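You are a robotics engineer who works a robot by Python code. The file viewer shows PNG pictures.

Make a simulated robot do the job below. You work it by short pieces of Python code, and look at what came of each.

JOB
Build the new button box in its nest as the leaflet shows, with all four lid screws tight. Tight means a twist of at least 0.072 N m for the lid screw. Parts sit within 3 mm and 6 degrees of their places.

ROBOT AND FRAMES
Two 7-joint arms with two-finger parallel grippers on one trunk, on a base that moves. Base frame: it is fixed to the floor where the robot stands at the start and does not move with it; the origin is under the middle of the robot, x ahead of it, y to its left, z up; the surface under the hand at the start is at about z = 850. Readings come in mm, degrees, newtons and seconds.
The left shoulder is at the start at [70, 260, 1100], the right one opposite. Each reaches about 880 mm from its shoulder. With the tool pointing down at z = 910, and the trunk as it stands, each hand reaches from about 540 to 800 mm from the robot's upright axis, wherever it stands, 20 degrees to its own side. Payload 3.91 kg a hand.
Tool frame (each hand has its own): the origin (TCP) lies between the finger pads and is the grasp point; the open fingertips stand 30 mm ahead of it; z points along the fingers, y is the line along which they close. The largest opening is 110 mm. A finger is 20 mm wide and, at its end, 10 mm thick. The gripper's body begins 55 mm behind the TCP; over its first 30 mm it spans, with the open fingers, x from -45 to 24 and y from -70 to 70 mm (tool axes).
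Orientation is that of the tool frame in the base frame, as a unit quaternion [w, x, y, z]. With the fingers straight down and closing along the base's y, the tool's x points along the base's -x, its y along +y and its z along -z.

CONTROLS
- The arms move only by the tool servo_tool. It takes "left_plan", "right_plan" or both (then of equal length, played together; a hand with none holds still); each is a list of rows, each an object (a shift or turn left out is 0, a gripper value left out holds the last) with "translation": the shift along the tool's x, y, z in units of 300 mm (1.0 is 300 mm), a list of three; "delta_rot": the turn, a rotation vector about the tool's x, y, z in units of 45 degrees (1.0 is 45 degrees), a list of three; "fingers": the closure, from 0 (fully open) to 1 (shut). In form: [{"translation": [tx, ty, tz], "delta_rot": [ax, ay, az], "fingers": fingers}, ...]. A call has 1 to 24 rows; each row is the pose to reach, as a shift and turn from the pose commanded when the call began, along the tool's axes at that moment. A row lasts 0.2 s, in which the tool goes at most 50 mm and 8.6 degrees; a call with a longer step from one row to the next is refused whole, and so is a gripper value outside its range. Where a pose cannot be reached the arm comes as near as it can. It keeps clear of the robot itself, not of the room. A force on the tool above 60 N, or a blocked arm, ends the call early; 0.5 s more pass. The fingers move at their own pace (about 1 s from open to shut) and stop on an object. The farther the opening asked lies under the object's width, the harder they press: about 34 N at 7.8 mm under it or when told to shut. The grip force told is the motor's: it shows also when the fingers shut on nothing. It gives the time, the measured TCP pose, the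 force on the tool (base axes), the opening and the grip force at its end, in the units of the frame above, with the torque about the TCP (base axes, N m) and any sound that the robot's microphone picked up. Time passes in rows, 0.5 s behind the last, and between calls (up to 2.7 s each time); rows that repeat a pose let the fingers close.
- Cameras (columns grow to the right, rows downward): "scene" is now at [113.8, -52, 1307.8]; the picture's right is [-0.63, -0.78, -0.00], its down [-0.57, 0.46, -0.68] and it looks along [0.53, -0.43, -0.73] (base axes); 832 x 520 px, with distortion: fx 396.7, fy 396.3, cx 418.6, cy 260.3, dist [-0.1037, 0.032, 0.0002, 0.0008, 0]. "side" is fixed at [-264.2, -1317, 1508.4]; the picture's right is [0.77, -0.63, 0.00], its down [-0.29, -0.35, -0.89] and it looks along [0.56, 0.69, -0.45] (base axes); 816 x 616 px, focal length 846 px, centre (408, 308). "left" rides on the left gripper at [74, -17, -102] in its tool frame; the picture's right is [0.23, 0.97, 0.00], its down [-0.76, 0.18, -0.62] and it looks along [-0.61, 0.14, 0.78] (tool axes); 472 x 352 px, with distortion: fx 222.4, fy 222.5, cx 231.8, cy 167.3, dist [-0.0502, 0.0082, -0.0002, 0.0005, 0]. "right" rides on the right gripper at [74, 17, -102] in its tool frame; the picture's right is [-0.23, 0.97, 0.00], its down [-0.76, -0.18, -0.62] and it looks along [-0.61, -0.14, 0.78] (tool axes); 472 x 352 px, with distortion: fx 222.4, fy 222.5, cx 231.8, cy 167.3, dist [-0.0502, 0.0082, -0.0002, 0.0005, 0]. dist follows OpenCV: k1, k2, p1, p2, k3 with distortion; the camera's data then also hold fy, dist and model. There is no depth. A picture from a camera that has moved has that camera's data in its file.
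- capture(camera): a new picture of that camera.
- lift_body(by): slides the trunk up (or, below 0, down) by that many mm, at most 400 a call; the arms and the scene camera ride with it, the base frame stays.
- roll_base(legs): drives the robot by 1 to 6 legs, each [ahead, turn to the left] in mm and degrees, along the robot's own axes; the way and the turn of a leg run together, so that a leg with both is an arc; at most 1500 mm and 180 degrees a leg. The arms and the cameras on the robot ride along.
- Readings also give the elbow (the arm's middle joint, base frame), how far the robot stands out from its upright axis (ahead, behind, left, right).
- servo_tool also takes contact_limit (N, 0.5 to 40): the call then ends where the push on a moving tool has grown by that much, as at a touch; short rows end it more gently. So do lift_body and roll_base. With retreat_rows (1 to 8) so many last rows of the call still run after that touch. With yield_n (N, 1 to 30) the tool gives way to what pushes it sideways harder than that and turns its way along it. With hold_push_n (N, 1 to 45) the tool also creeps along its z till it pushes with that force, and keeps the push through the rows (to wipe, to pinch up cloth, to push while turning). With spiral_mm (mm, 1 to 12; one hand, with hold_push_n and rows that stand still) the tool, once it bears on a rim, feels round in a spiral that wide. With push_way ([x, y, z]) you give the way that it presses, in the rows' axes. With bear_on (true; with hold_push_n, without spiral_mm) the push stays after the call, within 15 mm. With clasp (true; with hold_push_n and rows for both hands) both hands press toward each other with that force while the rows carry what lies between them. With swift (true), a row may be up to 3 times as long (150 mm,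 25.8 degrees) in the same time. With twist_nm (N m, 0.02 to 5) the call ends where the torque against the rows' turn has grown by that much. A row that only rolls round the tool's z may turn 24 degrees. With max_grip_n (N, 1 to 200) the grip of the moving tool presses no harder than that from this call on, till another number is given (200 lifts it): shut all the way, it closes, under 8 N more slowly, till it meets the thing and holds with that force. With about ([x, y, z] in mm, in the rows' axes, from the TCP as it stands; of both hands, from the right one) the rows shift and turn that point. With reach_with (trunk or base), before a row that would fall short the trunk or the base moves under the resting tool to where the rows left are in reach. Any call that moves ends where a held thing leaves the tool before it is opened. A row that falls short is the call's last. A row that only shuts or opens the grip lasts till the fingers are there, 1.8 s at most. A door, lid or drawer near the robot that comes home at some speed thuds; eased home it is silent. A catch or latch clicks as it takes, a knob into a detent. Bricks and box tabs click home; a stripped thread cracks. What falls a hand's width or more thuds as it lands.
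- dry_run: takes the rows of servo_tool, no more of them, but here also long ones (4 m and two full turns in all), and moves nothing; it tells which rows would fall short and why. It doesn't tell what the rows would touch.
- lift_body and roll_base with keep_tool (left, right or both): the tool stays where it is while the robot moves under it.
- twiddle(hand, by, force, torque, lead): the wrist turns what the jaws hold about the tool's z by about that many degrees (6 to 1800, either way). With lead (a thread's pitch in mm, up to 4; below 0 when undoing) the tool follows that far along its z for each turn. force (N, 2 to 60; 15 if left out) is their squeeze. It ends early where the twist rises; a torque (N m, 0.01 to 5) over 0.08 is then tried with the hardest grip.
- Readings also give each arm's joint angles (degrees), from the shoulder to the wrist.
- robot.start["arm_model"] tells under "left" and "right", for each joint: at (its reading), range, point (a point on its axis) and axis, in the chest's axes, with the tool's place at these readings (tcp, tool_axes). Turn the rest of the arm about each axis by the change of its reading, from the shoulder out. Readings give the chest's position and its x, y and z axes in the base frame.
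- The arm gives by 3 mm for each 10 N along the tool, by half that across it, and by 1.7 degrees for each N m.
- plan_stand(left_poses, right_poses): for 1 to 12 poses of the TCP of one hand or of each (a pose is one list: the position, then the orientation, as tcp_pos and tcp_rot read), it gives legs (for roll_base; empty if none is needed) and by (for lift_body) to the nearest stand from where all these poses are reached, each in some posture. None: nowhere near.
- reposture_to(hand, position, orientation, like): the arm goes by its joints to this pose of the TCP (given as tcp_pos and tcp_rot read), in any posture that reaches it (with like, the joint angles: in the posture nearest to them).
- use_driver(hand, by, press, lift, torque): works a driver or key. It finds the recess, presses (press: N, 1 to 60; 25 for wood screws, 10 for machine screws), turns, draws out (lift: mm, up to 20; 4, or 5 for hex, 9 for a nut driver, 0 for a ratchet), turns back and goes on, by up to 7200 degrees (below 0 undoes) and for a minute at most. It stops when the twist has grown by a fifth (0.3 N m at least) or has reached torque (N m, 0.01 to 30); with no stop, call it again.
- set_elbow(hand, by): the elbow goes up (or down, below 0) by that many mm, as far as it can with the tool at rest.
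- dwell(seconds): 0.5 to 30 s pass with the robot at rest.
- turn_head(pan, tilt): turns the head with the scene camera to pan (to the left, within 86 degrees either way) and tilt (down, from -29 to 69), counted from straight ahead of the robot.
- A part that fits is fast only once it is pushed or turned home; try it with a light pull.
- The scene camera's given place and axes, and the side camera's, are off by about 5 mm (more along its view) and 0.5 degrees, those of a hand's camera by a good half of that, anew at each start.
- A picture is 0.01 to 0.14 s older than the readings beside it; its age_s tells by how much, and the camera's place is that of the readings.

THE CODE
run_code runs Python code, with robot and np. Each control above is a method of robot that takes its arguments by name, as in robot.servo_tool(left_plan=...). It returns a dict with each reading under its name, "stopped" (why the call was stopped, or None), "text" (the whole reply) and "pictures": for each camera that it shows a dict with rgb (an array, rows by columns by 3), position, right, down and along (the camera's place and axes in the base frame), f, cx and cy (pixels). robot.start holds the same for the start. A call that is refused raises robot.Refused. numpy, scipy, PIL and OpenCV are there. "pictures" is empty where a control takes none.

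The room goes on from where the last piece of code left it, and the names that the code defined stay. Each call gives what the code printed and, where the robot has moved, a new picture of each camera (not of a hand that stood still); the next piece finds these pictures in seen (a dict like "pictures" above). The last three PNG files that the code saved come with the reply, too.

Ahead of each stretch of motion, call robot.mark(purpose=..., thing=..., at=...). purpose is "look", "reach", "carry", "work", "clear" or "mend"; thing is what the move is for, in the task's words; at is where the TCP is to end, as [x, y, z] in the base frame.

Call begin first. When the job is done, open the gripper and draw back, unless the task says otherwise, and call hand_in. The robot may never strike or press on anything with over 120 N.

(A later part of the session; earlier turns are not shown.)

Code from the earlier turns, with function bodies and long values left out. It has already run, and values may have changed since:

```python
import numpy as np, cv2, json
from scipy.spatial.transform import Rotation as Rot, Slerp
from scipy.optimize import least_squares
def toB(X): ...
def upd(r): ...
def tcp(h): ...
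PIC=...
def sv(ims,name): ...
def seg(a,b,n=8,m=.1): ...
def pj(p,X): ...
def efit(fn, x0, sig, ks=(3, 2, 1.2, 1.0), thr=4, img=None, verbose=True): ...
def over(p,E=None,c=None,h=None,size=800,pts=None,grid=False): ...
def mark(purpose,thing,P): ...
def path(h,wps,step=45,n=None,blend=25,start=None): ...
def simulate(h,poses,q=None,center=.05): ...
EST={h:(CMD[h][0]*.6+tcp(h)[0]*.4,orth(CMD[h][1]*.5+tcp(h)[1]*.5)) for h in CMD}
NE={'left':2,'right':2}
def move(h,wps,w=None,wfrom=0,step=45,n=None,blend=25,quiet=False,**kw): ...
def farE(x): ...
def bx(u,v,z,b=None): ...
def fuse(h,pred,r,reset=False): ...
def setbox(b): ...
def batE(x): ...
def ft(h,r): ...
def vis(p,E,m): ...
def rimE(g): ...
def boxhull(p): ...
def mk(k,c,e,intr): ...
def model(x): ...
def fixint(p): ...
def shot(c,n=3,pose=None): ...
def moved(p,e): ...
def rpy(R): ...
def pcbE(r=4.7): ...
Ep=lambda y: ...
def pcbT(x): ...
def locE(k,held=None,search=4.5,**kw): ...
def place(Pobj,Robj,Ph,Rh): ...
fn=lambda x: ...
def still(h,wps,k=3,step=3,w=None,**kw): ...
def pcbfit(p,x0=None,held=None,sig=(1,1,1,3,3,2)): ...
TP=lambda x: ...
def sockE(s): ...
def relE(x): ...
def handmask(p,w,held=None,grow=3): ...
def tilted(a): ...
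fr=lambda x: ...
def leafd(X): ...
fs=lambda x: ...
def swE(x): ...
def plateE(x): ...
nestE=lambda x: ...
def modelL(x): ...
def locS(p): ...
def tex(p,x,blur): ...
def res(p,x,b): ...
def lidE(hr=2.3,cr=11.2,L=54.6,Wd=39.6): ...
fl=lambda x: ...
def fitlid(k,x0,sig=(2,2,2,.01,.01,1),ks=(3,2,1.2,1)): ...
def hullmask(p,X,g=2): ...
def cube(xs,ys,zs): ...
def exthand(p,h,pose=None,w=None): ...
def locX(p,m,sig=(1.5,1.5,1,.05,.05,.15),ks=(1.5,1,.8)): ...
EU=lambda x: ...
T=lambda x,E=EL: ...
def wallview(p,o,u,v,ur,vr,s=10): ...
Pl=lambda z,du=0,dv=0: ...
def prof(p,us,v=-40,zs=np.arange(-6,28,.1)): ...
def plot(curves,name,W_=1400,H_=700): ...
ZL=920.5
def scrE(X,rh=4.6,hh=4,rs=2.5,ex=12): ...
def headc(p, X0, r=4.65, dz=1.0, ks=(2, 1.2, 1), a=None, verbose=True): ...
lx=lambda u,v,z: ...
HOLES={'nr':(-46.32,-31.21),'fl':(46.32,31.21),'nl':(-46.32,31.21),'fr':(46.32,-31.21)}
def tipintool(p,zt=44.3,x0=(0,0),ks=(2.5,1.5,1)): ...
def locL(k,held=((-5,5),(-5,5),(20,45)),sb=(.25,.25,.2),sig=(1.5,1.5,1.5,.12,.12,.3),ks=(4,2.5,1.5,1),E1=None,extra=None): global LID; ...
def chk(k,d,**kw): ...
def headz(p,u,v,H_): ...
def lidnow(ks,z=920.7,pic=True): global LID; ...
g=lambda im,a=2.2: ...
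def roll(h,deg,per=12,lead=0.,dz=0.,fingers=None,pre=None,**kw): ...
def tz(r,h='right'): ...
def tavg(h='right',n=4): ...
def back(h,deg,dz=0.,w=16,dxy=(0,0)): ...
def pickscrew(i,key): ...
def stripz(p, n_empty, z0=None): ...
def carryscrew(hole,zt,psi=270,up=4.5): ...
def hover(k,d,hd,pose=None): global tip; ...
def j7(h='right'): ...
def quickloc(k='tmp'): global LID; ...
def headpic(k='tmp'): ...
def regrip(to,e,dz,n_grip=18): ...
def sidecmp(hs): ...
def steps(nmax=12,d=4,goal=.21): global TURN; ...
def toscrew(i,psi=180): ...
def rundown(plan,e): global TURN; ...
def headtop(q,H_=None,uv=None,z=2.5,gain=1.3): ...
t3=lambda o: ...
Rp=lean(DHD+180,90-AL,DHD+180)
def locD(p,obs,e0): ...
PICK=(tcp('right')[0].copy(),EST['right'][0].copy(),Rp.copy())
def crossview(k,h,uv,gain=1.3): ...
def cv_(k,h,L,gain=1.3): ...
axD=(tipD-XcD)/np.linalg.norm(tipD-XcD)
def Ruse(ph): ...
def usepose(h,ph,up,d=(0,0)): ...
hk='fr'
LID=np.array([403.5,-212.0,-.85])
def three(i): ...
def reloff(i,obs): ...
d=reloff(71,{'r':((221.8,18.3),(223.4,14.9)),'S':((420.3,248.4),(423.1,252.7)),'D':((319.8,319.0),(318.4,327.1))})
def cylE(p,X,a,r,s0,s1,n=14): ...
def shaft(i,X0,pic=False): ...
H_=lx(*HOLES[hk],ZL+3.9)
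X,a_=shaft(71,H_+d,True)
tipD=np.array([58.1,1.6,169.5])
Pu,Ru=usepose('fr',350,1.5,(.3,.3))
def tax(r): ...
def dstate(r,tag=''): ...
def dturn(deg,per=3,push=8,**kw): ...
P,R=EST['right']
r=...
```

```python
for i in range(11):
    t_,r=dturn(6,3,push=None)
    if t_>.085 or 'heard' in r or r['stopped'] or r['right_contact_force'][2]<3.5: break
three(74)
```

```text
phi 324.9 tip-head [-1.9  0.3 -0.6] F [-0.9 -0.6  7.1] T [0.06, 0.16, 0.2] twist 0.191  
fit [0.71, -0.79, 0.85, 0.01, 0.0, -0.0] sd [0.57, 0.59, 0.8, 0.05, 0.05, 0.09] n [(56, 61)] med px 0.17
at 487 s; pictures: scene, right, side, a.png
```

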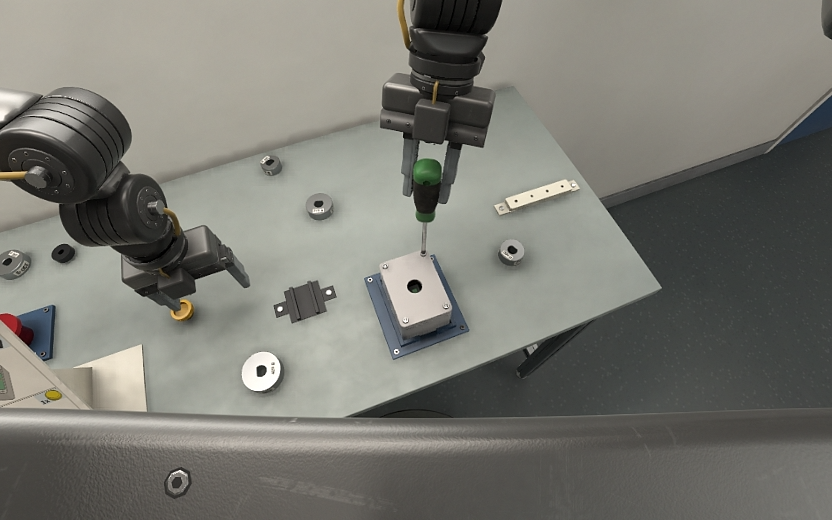

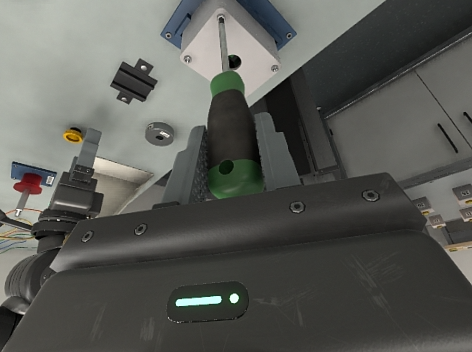

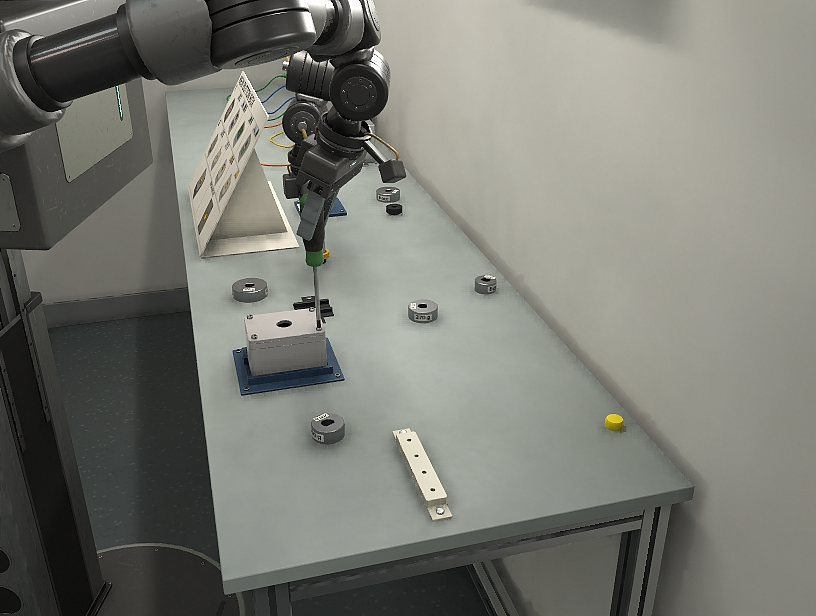

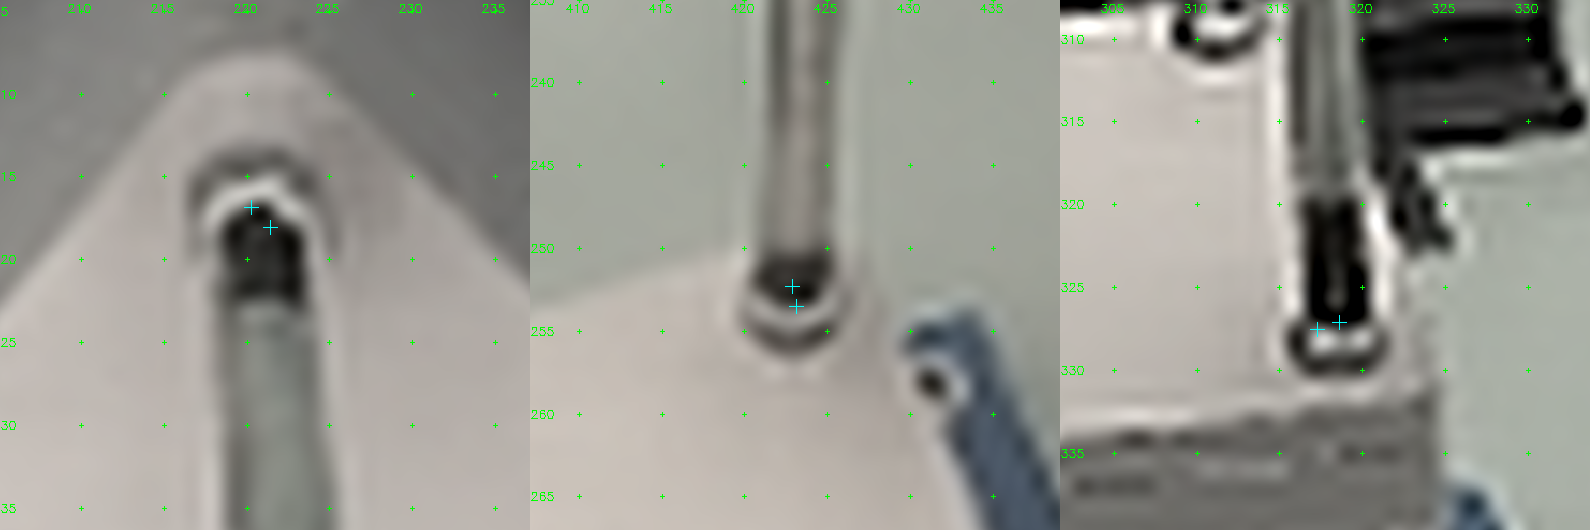

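```python
def dhold(n=2): return [dstate(upd(robot.dwell(seconds=.5)),'  hold') for i in range(n)]
v=dhold(1)
if v[0]>.1:
    def nextscrew(h,ph,up=2.5):
        global hk
        P,R=tcp('right');ph0=rpy(R)[2]+180;P=lx(*HOLES[hk],ZL+3.9-.6-2.4)-R@tipD;EST['right']=(P,R);NE['right']=2
        a=usepose(hk,ph0+3,5);b=usepose(hk,ph0+5,11);hk=h;c=usepose(h,ph,11);d=usepose(h,ph,up)
        mark('carry','screwdriver',d[0]-[0,0,up+1])
        r=move('right',[a,b,c,d],n=7,blend=5,quiet=True);dstate(r)
    nextscrew('fl',342);three(75)
```

```text
hold phi 324.9 tip-head [-1.7  0.4 -0.6] F [ 0.  -0.8  7.8] T [0.06, 0.09, 0.15] twist 0.145  
 phi 341.8 tip-head [0.4 0.3 2.2] F [ 0.3 -0.5  0.4] T [0.0, -0.04, 0.02] twist 0.017  
fit [0.78, -0.96, 0.71, 0.01, 0.0, -0.02] sd [0.58, 0.58, 0.82, 0.05, 0.05, 0.1] n [(56, 61)] med px 0.23
at 490 s; pictures: scene, right, side, a.png
```

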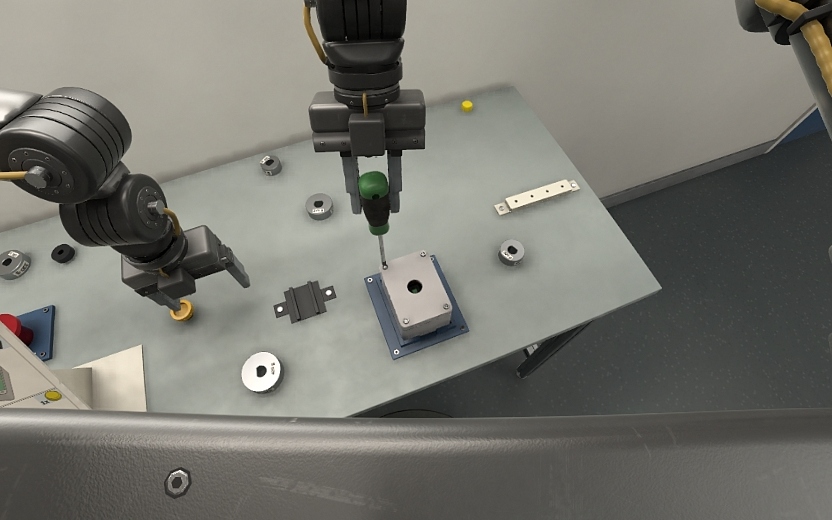

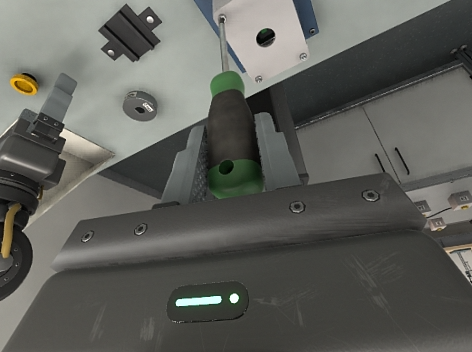

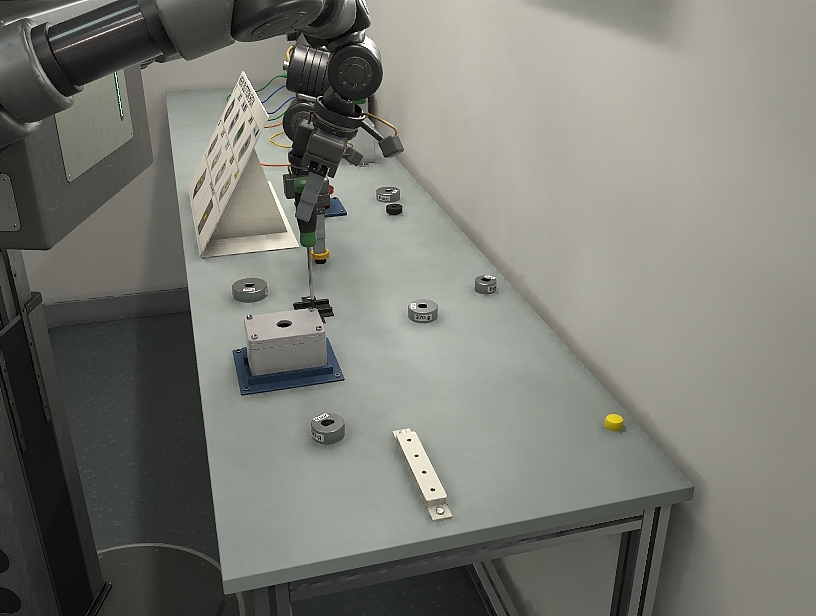

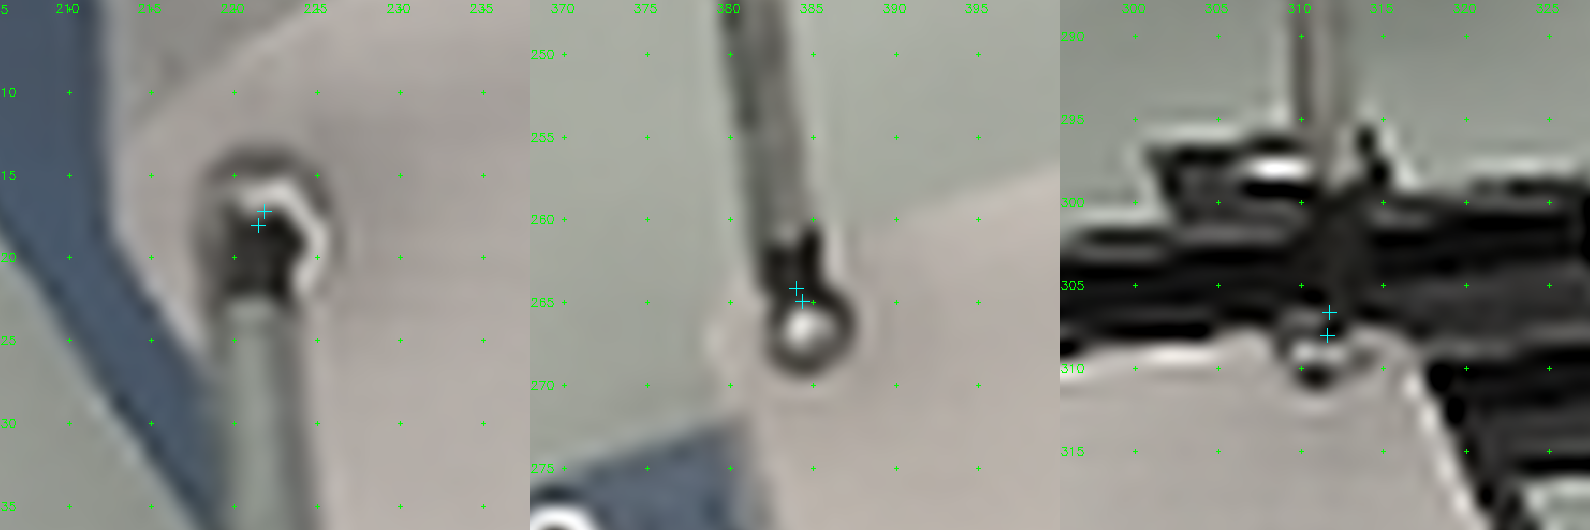

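```python
def drive(dxy,dz=-5.3,first=7,nmax=12,d=2.5):
    P,R=EST['right'];mark('work','lid screw',P-[0,0,3])
    r=move('right',[(P+[dxy[0],dxy[1],-1.2],R),(P+[dxy[0],dxy[1],dz],R)],n=3,blend=.5,quiet=True);dstate(r)
    return more([first]+[d]*nmax)
def more(ds):
    for d in ds:
        t_,r=dturn(d,3.5,push=None)
        if 'heard' in r or r['stopped'] or r['right_contact_force'][2]<2.5: return False
        if t_>.10:
            v=dhold(1)
            if (t_+v[0])/2>=.12: return True
    return False
ok=drive((-.8,-.4));print(ok);three(76)
```

```text
phi 341.7 tip-head [0.7 0.3 1.9] F [ 0.2 -0.2 13.9] T [-0.03, 0.02, 0.04] twist 0.039  
 phi 334.8 tip-head [-2.6  0.1  1.1] F [-1.2 -0.1  7.1] T [0.06, 0.16, 0.01] twist 0.005  
 phi 332.5 tip-head [-1.4 -0.8  0.3] F [-0.6  0.6  7.2] T [0.18, 0.12, -0.02] twist -0.019  
 phi 330.1 tip-head [-1.5 -0.8 -0.7] F [ 0.1 -0.4  6.3] T [0.07, 0.07, 0.04] twist 0.037  
 phi 327.1 tip-head [-1.3 -1.  -0.6] F [-0.6 -0.7  6. ] T [0.08, 0.15, 0.02] twist 0.013  
 phi 324.8 tip-head [-0.9 -1.  -0.6] F [-0.  -0.2  5.8] T [0.11, 0.09, 0.02] twist 0.019  
 phi 322.3 tip-head [-0.3  1.3  0.2] F [ 0.  -0.3  5.8] T [0.07, 0.07, 0.07] twist 0.068  
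 phi 320.0 tip-head [-2.2 -0.2  0.1] F [-0.3 -0.3  4.7] T [0.08, 0.16, 0.09] twist 0.085  
 phi 317.7 tip-head [-2.5  1.  -0.4] F [-0.4 -0.7  6. ] T [0.05, 0.13, 0.27] twist 0.264  
  hold phi 317.8 tip-head [-2.6  0.5 -0.4] F [-0.7 -0.9  6.4] T [0.04, 0.14, 0.19] twist 0.183  
True
fit [0.75, -0.9, 0.34, 0.01, 0.0, -0.08] sd [0.58, 0.58, 0.76, 0.05, 0.05, 0.1] n [(58, 61)] med px 0.27
at 496 s; pictures: scene, right, side, a.png
```

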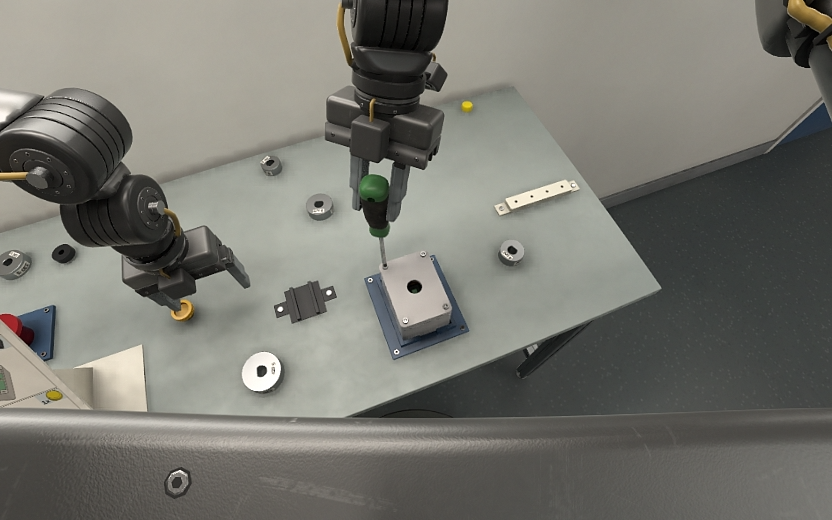

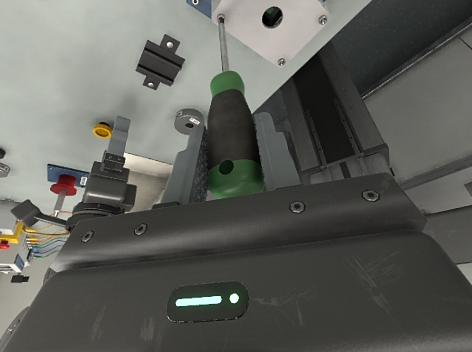

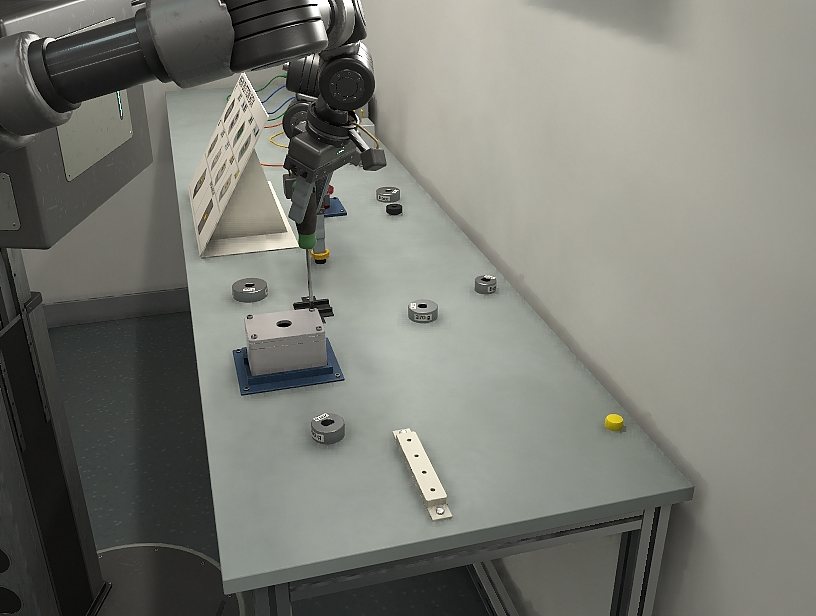

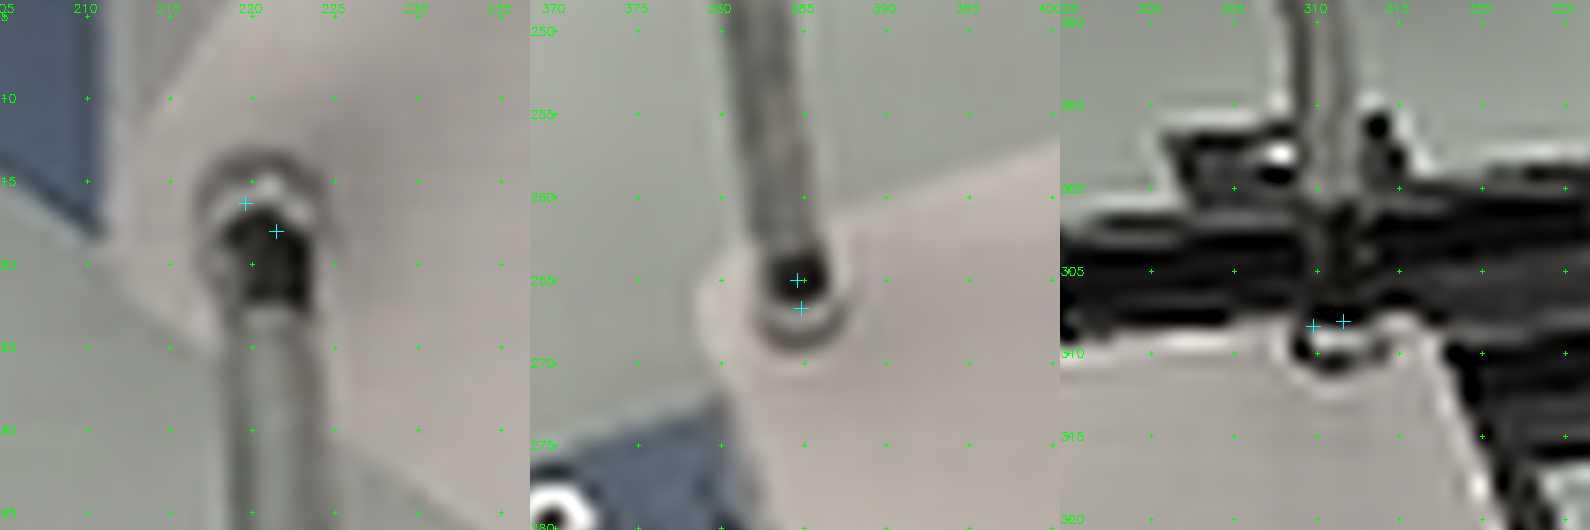

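```python
def more(ds):
    slow=False
    for d in ds:
        t_,r=dturn(1.3 if slow else d,3.5,push=None)
        if 'heard' in r or r['stopped'] or r['right_contact_force'][2]<2.5: return False
        slow=t_>.05
        if t_>.10:
            v=dhold(1)
            if (t_+v[0])/2>=.115: return True
    return False
LID=LID+[-.4,0,0]
nextscrew('nl',340);three(77)
```

```text
phi 339.5 tip-head [0.5 0.6 3.4] F [ 0.4  0.2 -1. ] T [0.0, 0.02, 0.0] twist 0.002  
fit [0.72, -0.39, 3.32, 0.01, 0.01, 0.02] sd [0.58, 0.58, 1.04, 0.05, 0.05, 0.09] n [(49, 54)] med px 0.14
at 498 s; pictures: scene, right, side, a.png
```

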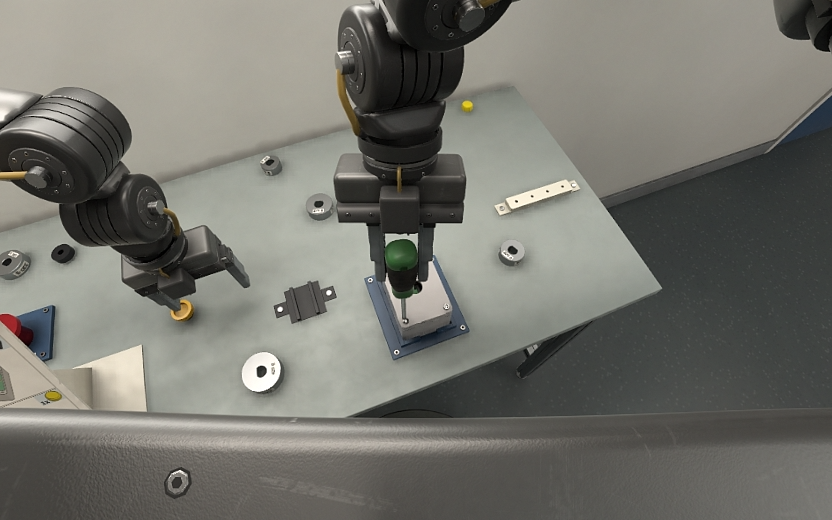

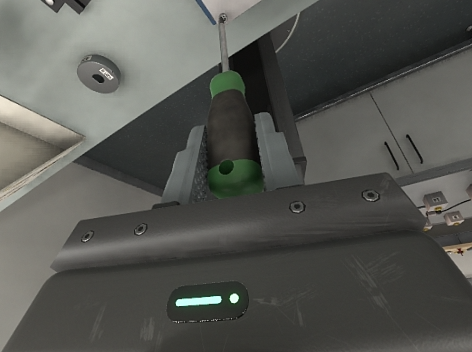

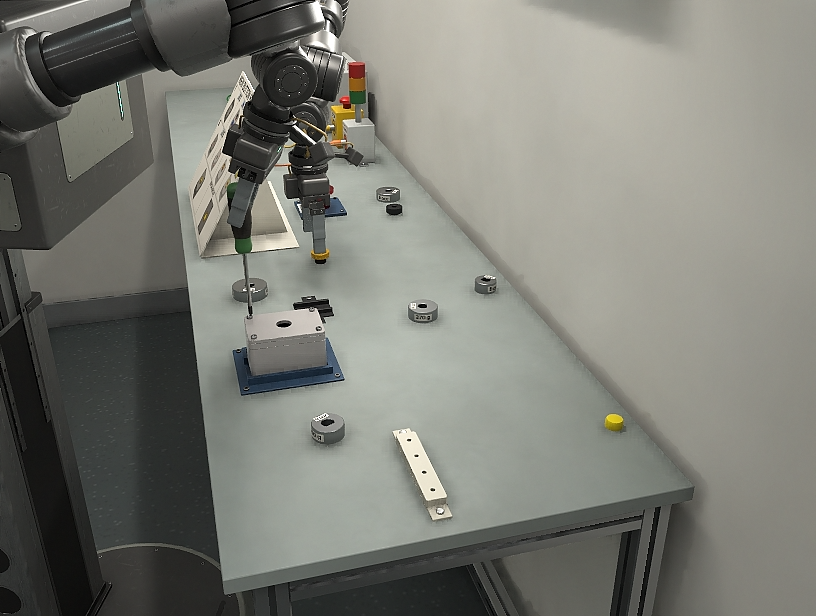

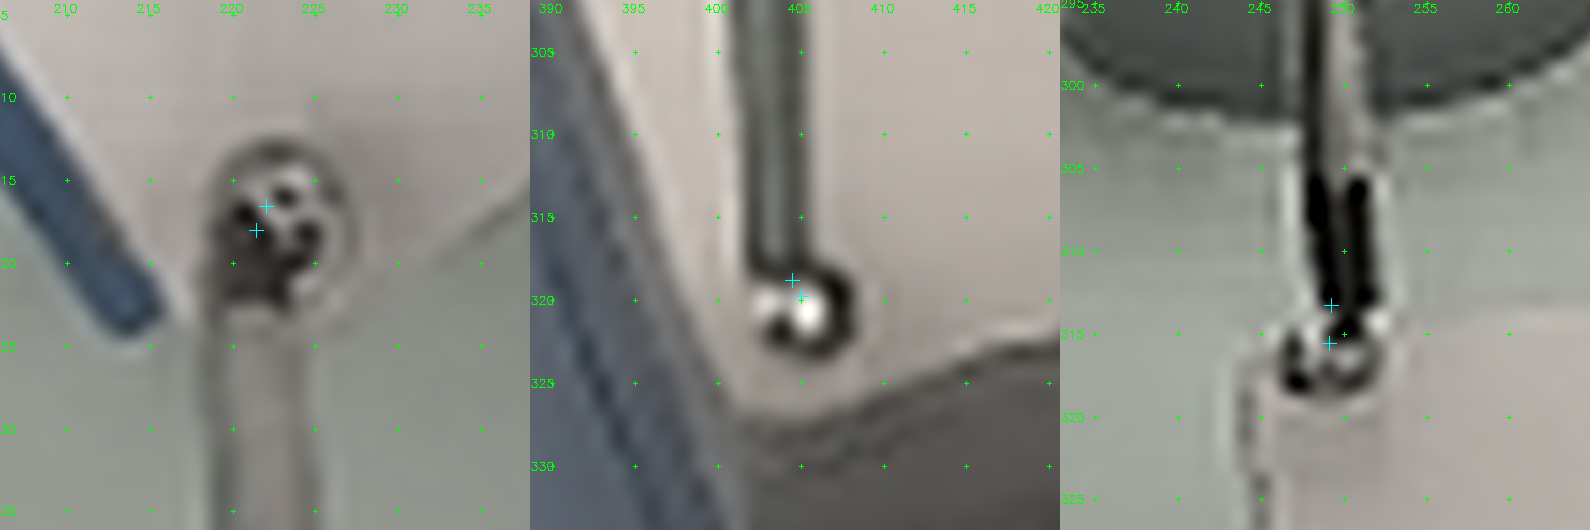

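```python
ok=drive((-1.35,-1.45),-6.0,first=6,nmax=9,d=2);print(ok);three(78)
```

```text
phi 339.5 tip-head [ 0.2  0.  -0.7] F [-0.7 -0.7  9.6] T [-0.02, 0.12, -0.02] twist -0.027  
 phi 333.7 tip-head [-1.1  0.   0.9] F [-0.2 -0.6  8. ] T [-0.06, 0.09, 0.02] twist 0.016  
 phi 331.7 tip-head [-1.1  0.4  0.9] F [-1.1 -1.   8.8] T [0.0, 0.1, 0.0] twist -0.011  
 phi 329.8 tip-head [-1.1  0.1  0.9] F [-1.2 -0.8  8.7] T [0.0, 0.1, 0.07] twist 0.06  
 phi 328.6 tip-head [-2.1 -2.3 -0.3] F [-0.9 -1.4 11.4] T [-0.01, 0.11, 0.03] twist 0.018  
 phi 326.8 tip-head [-1.9 -1.9 -0.3] F [-0.4 -0.3  9. ] T [0.04, 0.09, 0.13] twist 0.126  
  hold phi 327.0 tip-head [-1.3 -0.7  0.7] F [0.3 0.6 8.7] T [0.09, 0.1, 0.18] twist 0.175  
True
fit [0.62, -0.55, 2.28, 0.01, 0.0, -0.03] sd [0.57, 0.58, 0.91, 0.05, 0.05, 0.08] n [(57, 60)] med px 0.15
at 503 s; pictures: scene, right, side, a.png
```

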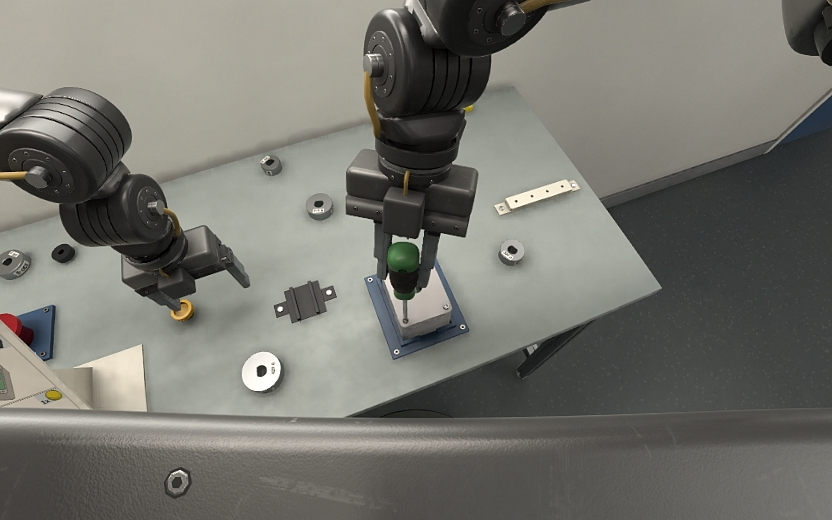

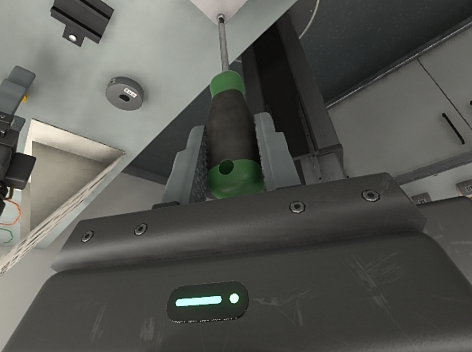

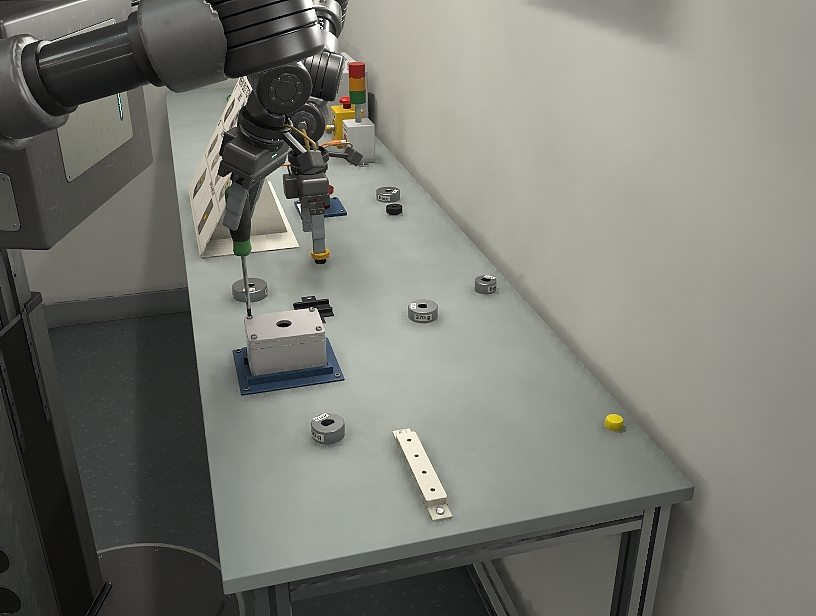

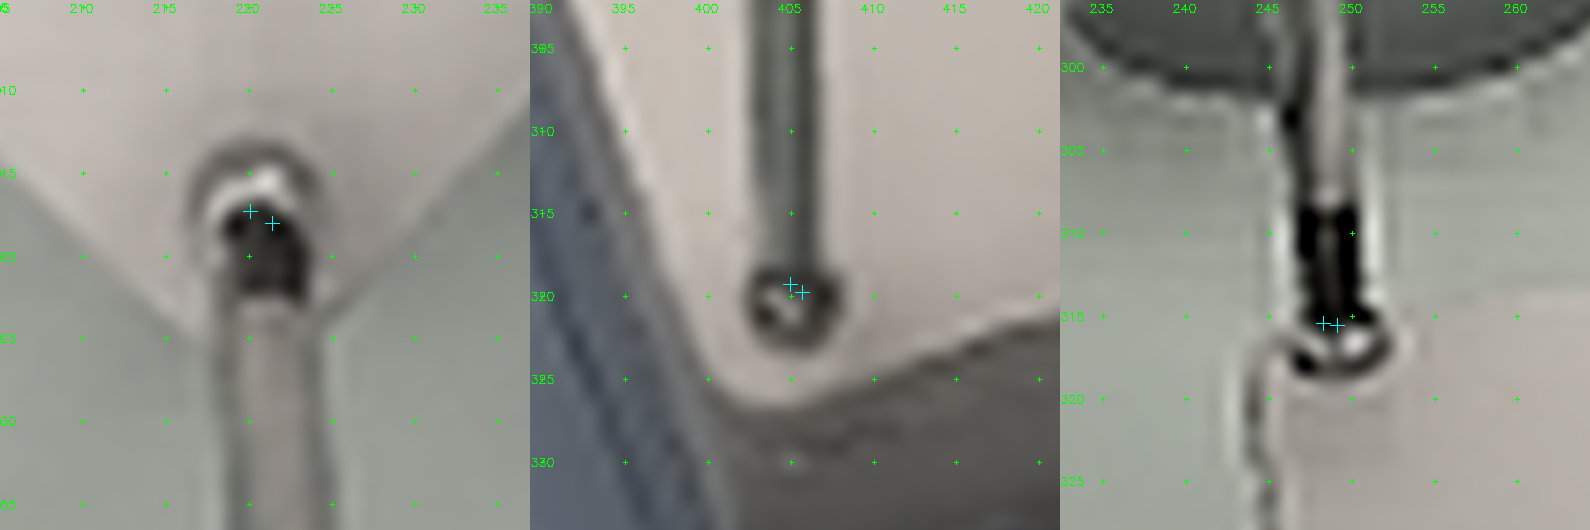

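```python
nextscrew('nr',344);three(79)
```

```text
phi 343.7 tip-head [-0.9 -1.   0.3] F [ 0.5 -0.1 -1. ] T [-0.11, -0.05, 0.01] twist 0.011  
fit [0.64, -0.72, 1.73, 0.02, 0.0, -0.02] sd [0.57, 0.6, 0.95, 0.05, 0.05, 0.09] n [(52, 56)] med px 0.16
at 505 s; pictures: scene, right, side, a.png
```

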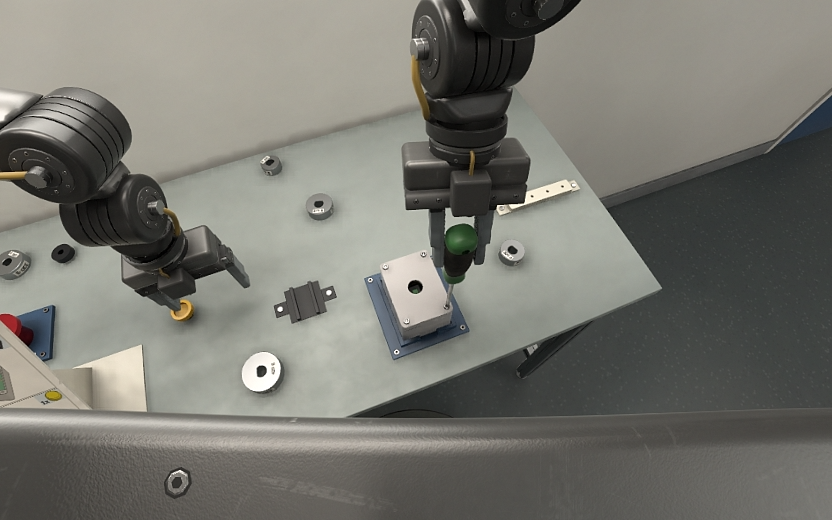

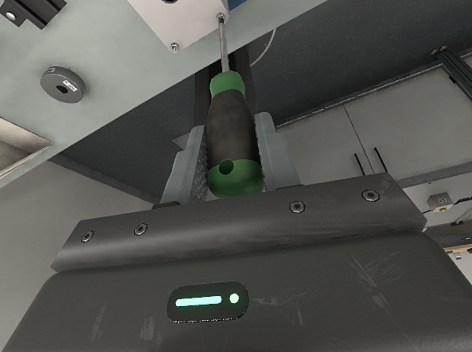

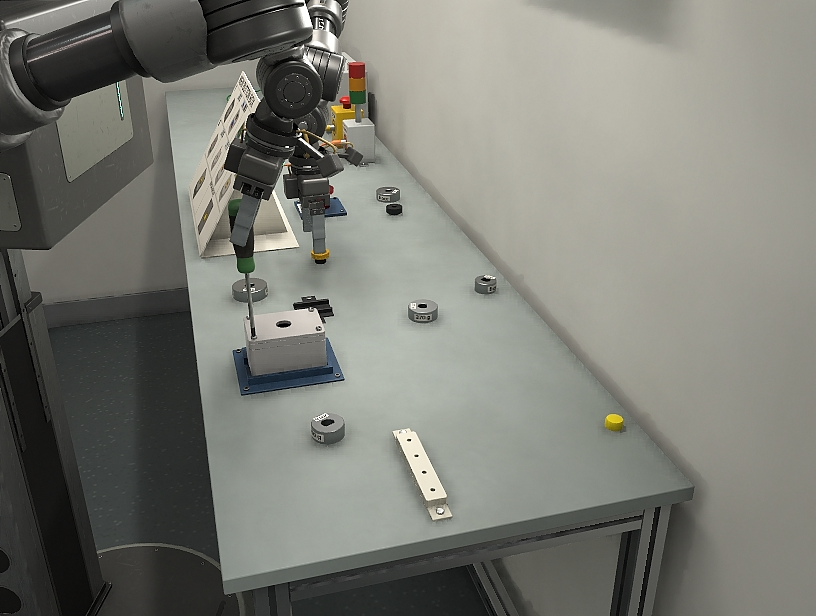

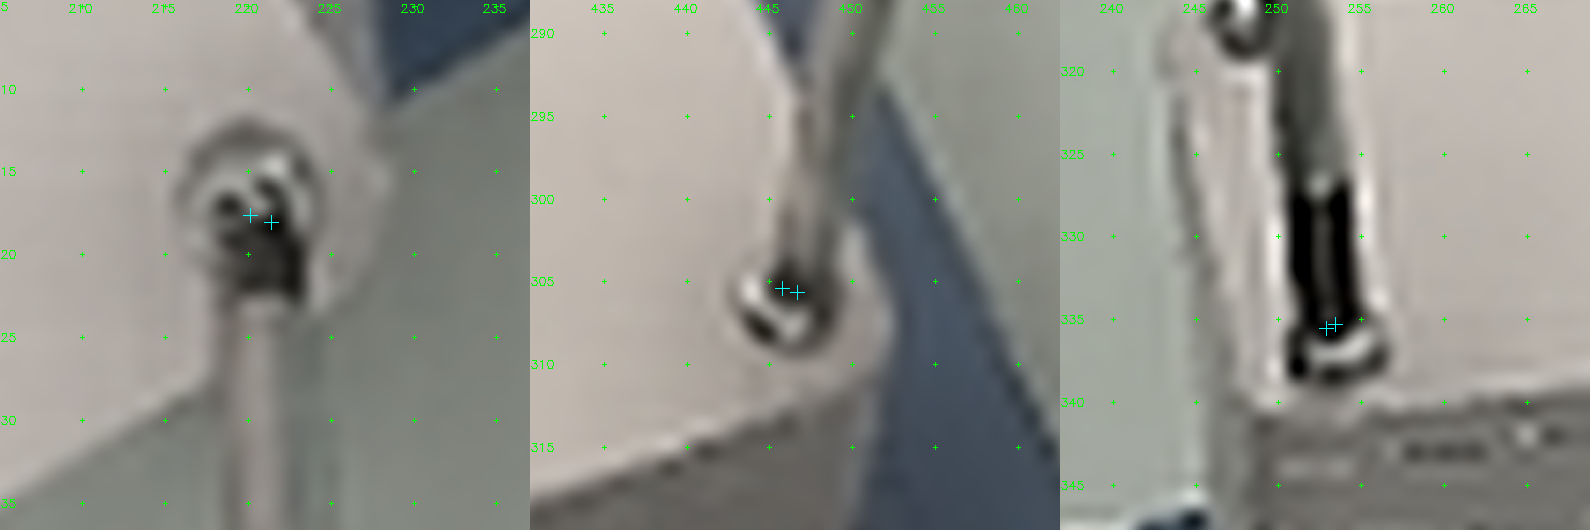

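```python
ok=drive((.5,.4),-4.1,first=3,nmax=12,d=2.3);print(ok);three(80)
```

```text
phi 343.7 tip-head [-0.7 -2.   0.3] F [-0.1 -1.7  9.6] T [-0.21, 0.07, 0.0] twist -0.011  
 phi 340.7 tip-head [-1.8 -2.5 -0.3] F [ 0.3 -0.5  6.9] T [-0.15, -0.03, -0.02] twist -0.022  
 phi 338.6 tip-head [-2.1 -2.6  0.7] F [ 0.6 -1.2  5.4] T [-0.12, -0.01, 0.07] twist 0.063  
 phi 337.3 tip-head [-2.6 -0.3  0.2] F [ 0.8 -0.9  5.5] T [-0.12, -0.06, 0.05] twist 0.047  
 phi 335.1 tip-head [-2.2 -1.4  0.3] F [ 0.4 -2.   3.9] T [-0.07, 0.0, 0.04] twist 0.028  
 phi 332.7 tip-head [-2.8 -0.4  0.5] F [ 0.3 -0.2  3.9] T [-0.06, -0.03, -0.01] twist -0.01  
 phi 330.2 tip-head [-2.8 -1.2 -0.6] F [ 0.1 -0.1  6.6] T [-0.04, 0.01, 0.08] twist 0.08  
 phi 329.1 tip-head [-2.3 -1.2 -0.3] F [-0.1 -1.1  6.3] T [-0.16, 0.09, 0.17] twist 0.163  
  hold phi 329.2 tip-head [-2.5 -1.  -0.3] F [ 0.5 -0.3  5.2] T [-0.1, 0.02, 0.16] twist 0.151  
True
fit [0.86, -0.83, 0.64, 0.01, 0.01, 0.05] sd [0.59, 0.58, 0.81, 0.05, 0.05, 0.09] n [(51, 56)] med px 0.17
at 510 s; pictures: scene, right, side, a.png
```

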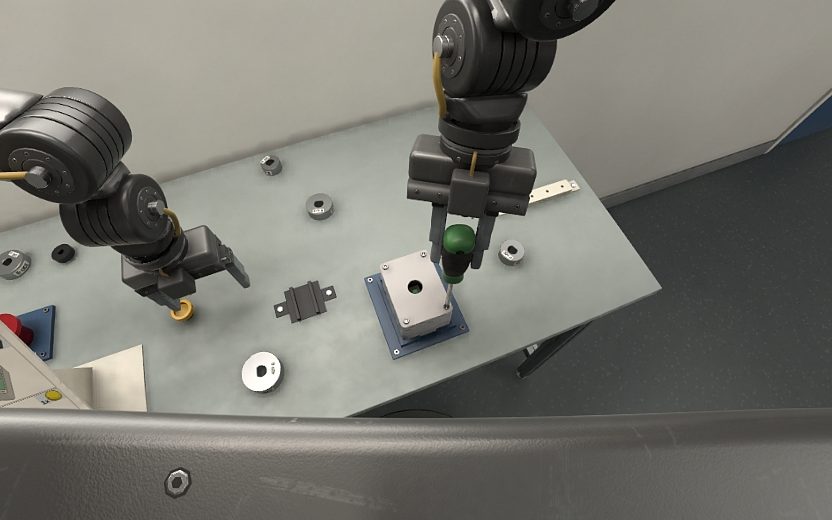

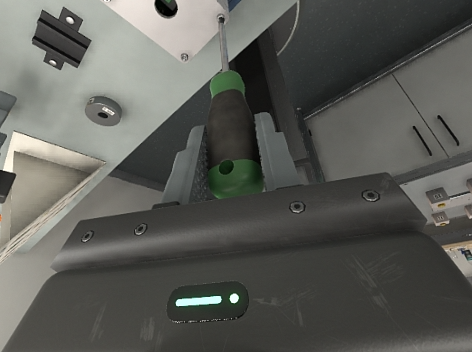

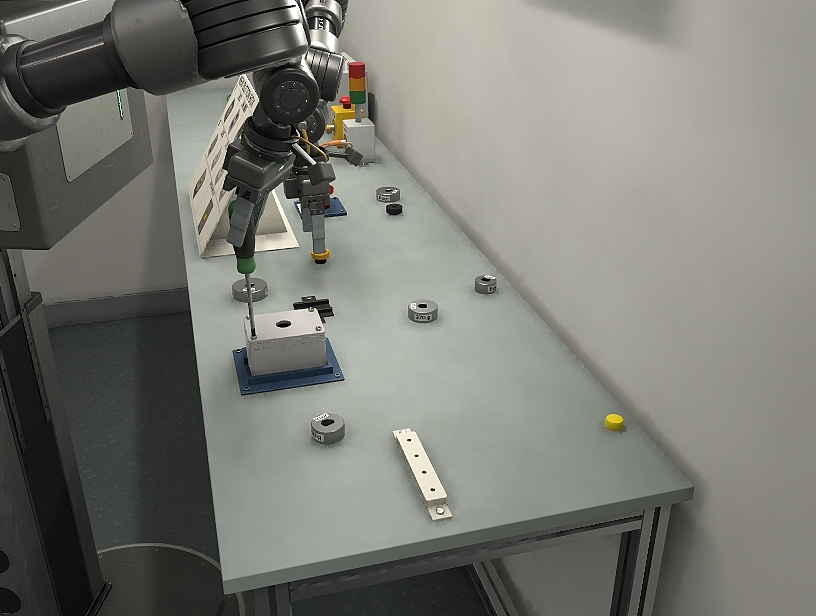

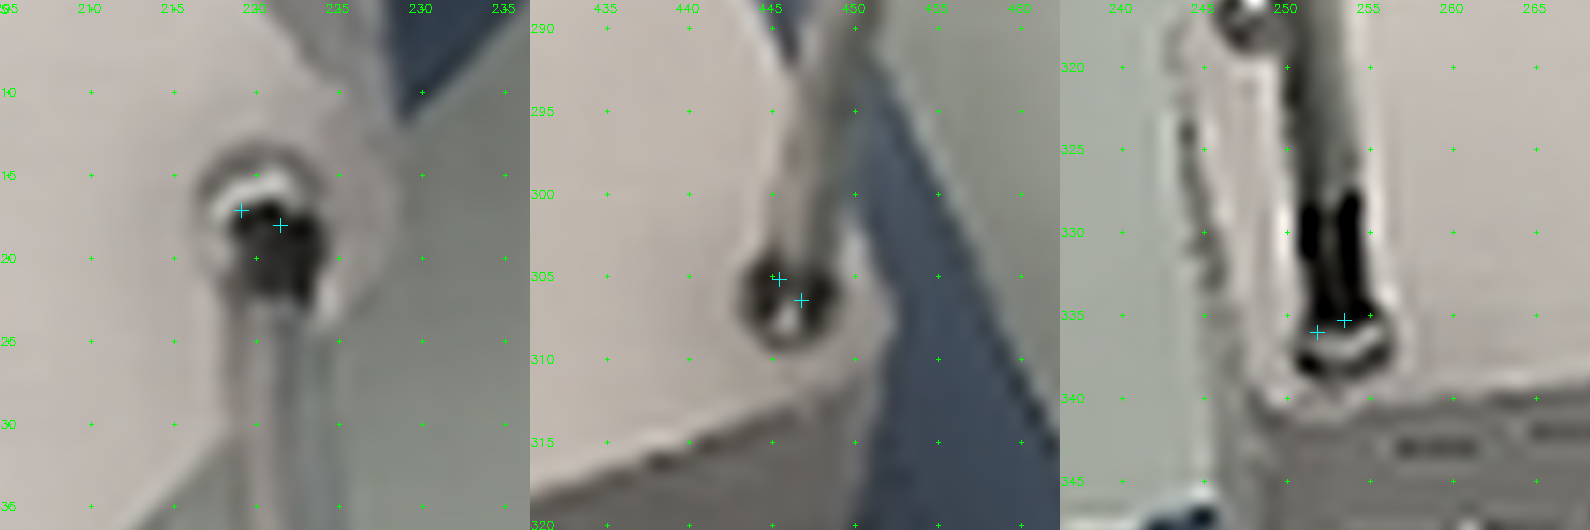

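```python
P,R=tcp('right');ph0=rpy(R)[2]+180;EST['right']=(P-[0,0,2],R);NE['right']=1
a=usepose(hk,ph0+3,6,(-2,-1));b=usepose(hk,ph0+8,34)
Pe=PICK[0]+[0,0,7];sl=Slerp([0,1],Rot.from_matrix([b[1],Rp]));wps=[a,b]
for s,z in((.25,968),(.5,950),(.75,918)):
    Rs=sl([s])[0].as_matrix();xy=b[0][:2]*(1-s)+Pe[:2]*s;wps.append((np.r_[xy,z-(Rs@tipD)[2]],Rs))
wps+=[(Pe+[0,0,36],Rp),(Pe,Rp)]
ps=path('right',wps,45,24,15,EST['right']);print(len(ps));tips=np.array([p_+r_@tipD for p_,r_ in ps]);print(tips.round().tolist());simulate('right',ps)
over_box=(tips[:,0]<470)&(np.arange(len(tips))>1);assert tips[over_box,2].min()>940
mark('carry','screwdriver',PICK[0])
r=move('right',wps,n=24,blend=15)
P,R=EST['right'];r=move('right',[(P-[0,0,11],Rp)],step=3,contact_limit=2.5)
PIC['r81']=shot('right',3,tcp('right'))
```

```text
24
[[354.0, -243.0, 930.0], [357.0, -243.0, 953.0], [382.0, -243.0, 958.0], [410.0, -242.0, 959.0], [437.0, -241.0, 961.0], [464.0, -239.0, 964.0], [490.0, -237.0, 967.0], [516.0, -234.0, 963.0], [540.0, -230.0, 959.0], [563.0, -227.0, 955.0], [586.0, -223.0, 952.0], [607.0, -219.0, 950.0], [627.0, -215.0, 944.0], [645.0, -210.0, 937.0], [663.0, -206.0, 930.0], [679.0, -203.0, 924.0], [693.0, -199.0, 919.0], [707.0, -196.0, 915.0], [718.0, -193.0, 911.0], [729.0, -190.0, 907.0], [738.0, -189.0, 903.0], [746.0, -187.0, 897.0], [748.0, -187.0, 875.0], [748.0, -187.0, 861.0]]
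right sim(ok,margin,leaf,j7) [(True, 20, 522, 31), (True, 23, 542, 10), (True, 27, 566, -13), (True, 33, 593, -44), (True, 47, 634, -83), (True, 47, 691, -115)] (True, 40, 715, -125) allok True minleaf 522 [  65.   17.  -98.   50.  -14.   37. -125.]
t 515.3 stopped: None chest [24.3, -98.5, 1286.1]
  right [ 660.55 -342.75  882.1 ] rpy [-0.13, 65.12, -119.72] F [ 0.3 -0.2 -0.2] T [-0.06, 0.05, -0.02] w 32.6 gf 34.1 q [67, 16, -109, 52, -1, 37, -114]
   right joints allow a turn about the tool's z of : [350.0, -90.0]
    read-aim [ 0.65 -0.48  1.7 ] est [ 660.23 -342.51  881.25]
t 517.0 stopped: stopped in row 5 (right hand): the force on the tool changed by as much as was asked; the commanded pose now lies on the row's line, as far along as the tool got chest [24.4, -98.5, 1286.1]
  right [ 662.05 -343.96  873.7 ] rpy [-0.39, 65.12, -119.46] F [ 0.63  0.82 -1.1 ] T [-0.02, 0.05, -0.03] w 32.6 gf 33.5 q [66, 15, -109, 48, -1, 40, -115]
   right joints allow a turn about the tool's z of : [350.0, -90.0]
   stopped in row 5 (right hand) : the force on the tool changed by as much as was asked; the commanded pose now lies on the row's line, as far along as the tool got
    read-aim [ 1.82 -1.44  3.45] est [ 662.05 -343.96  873.7 ]
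at 517 s; pictures: scene, right, side
```

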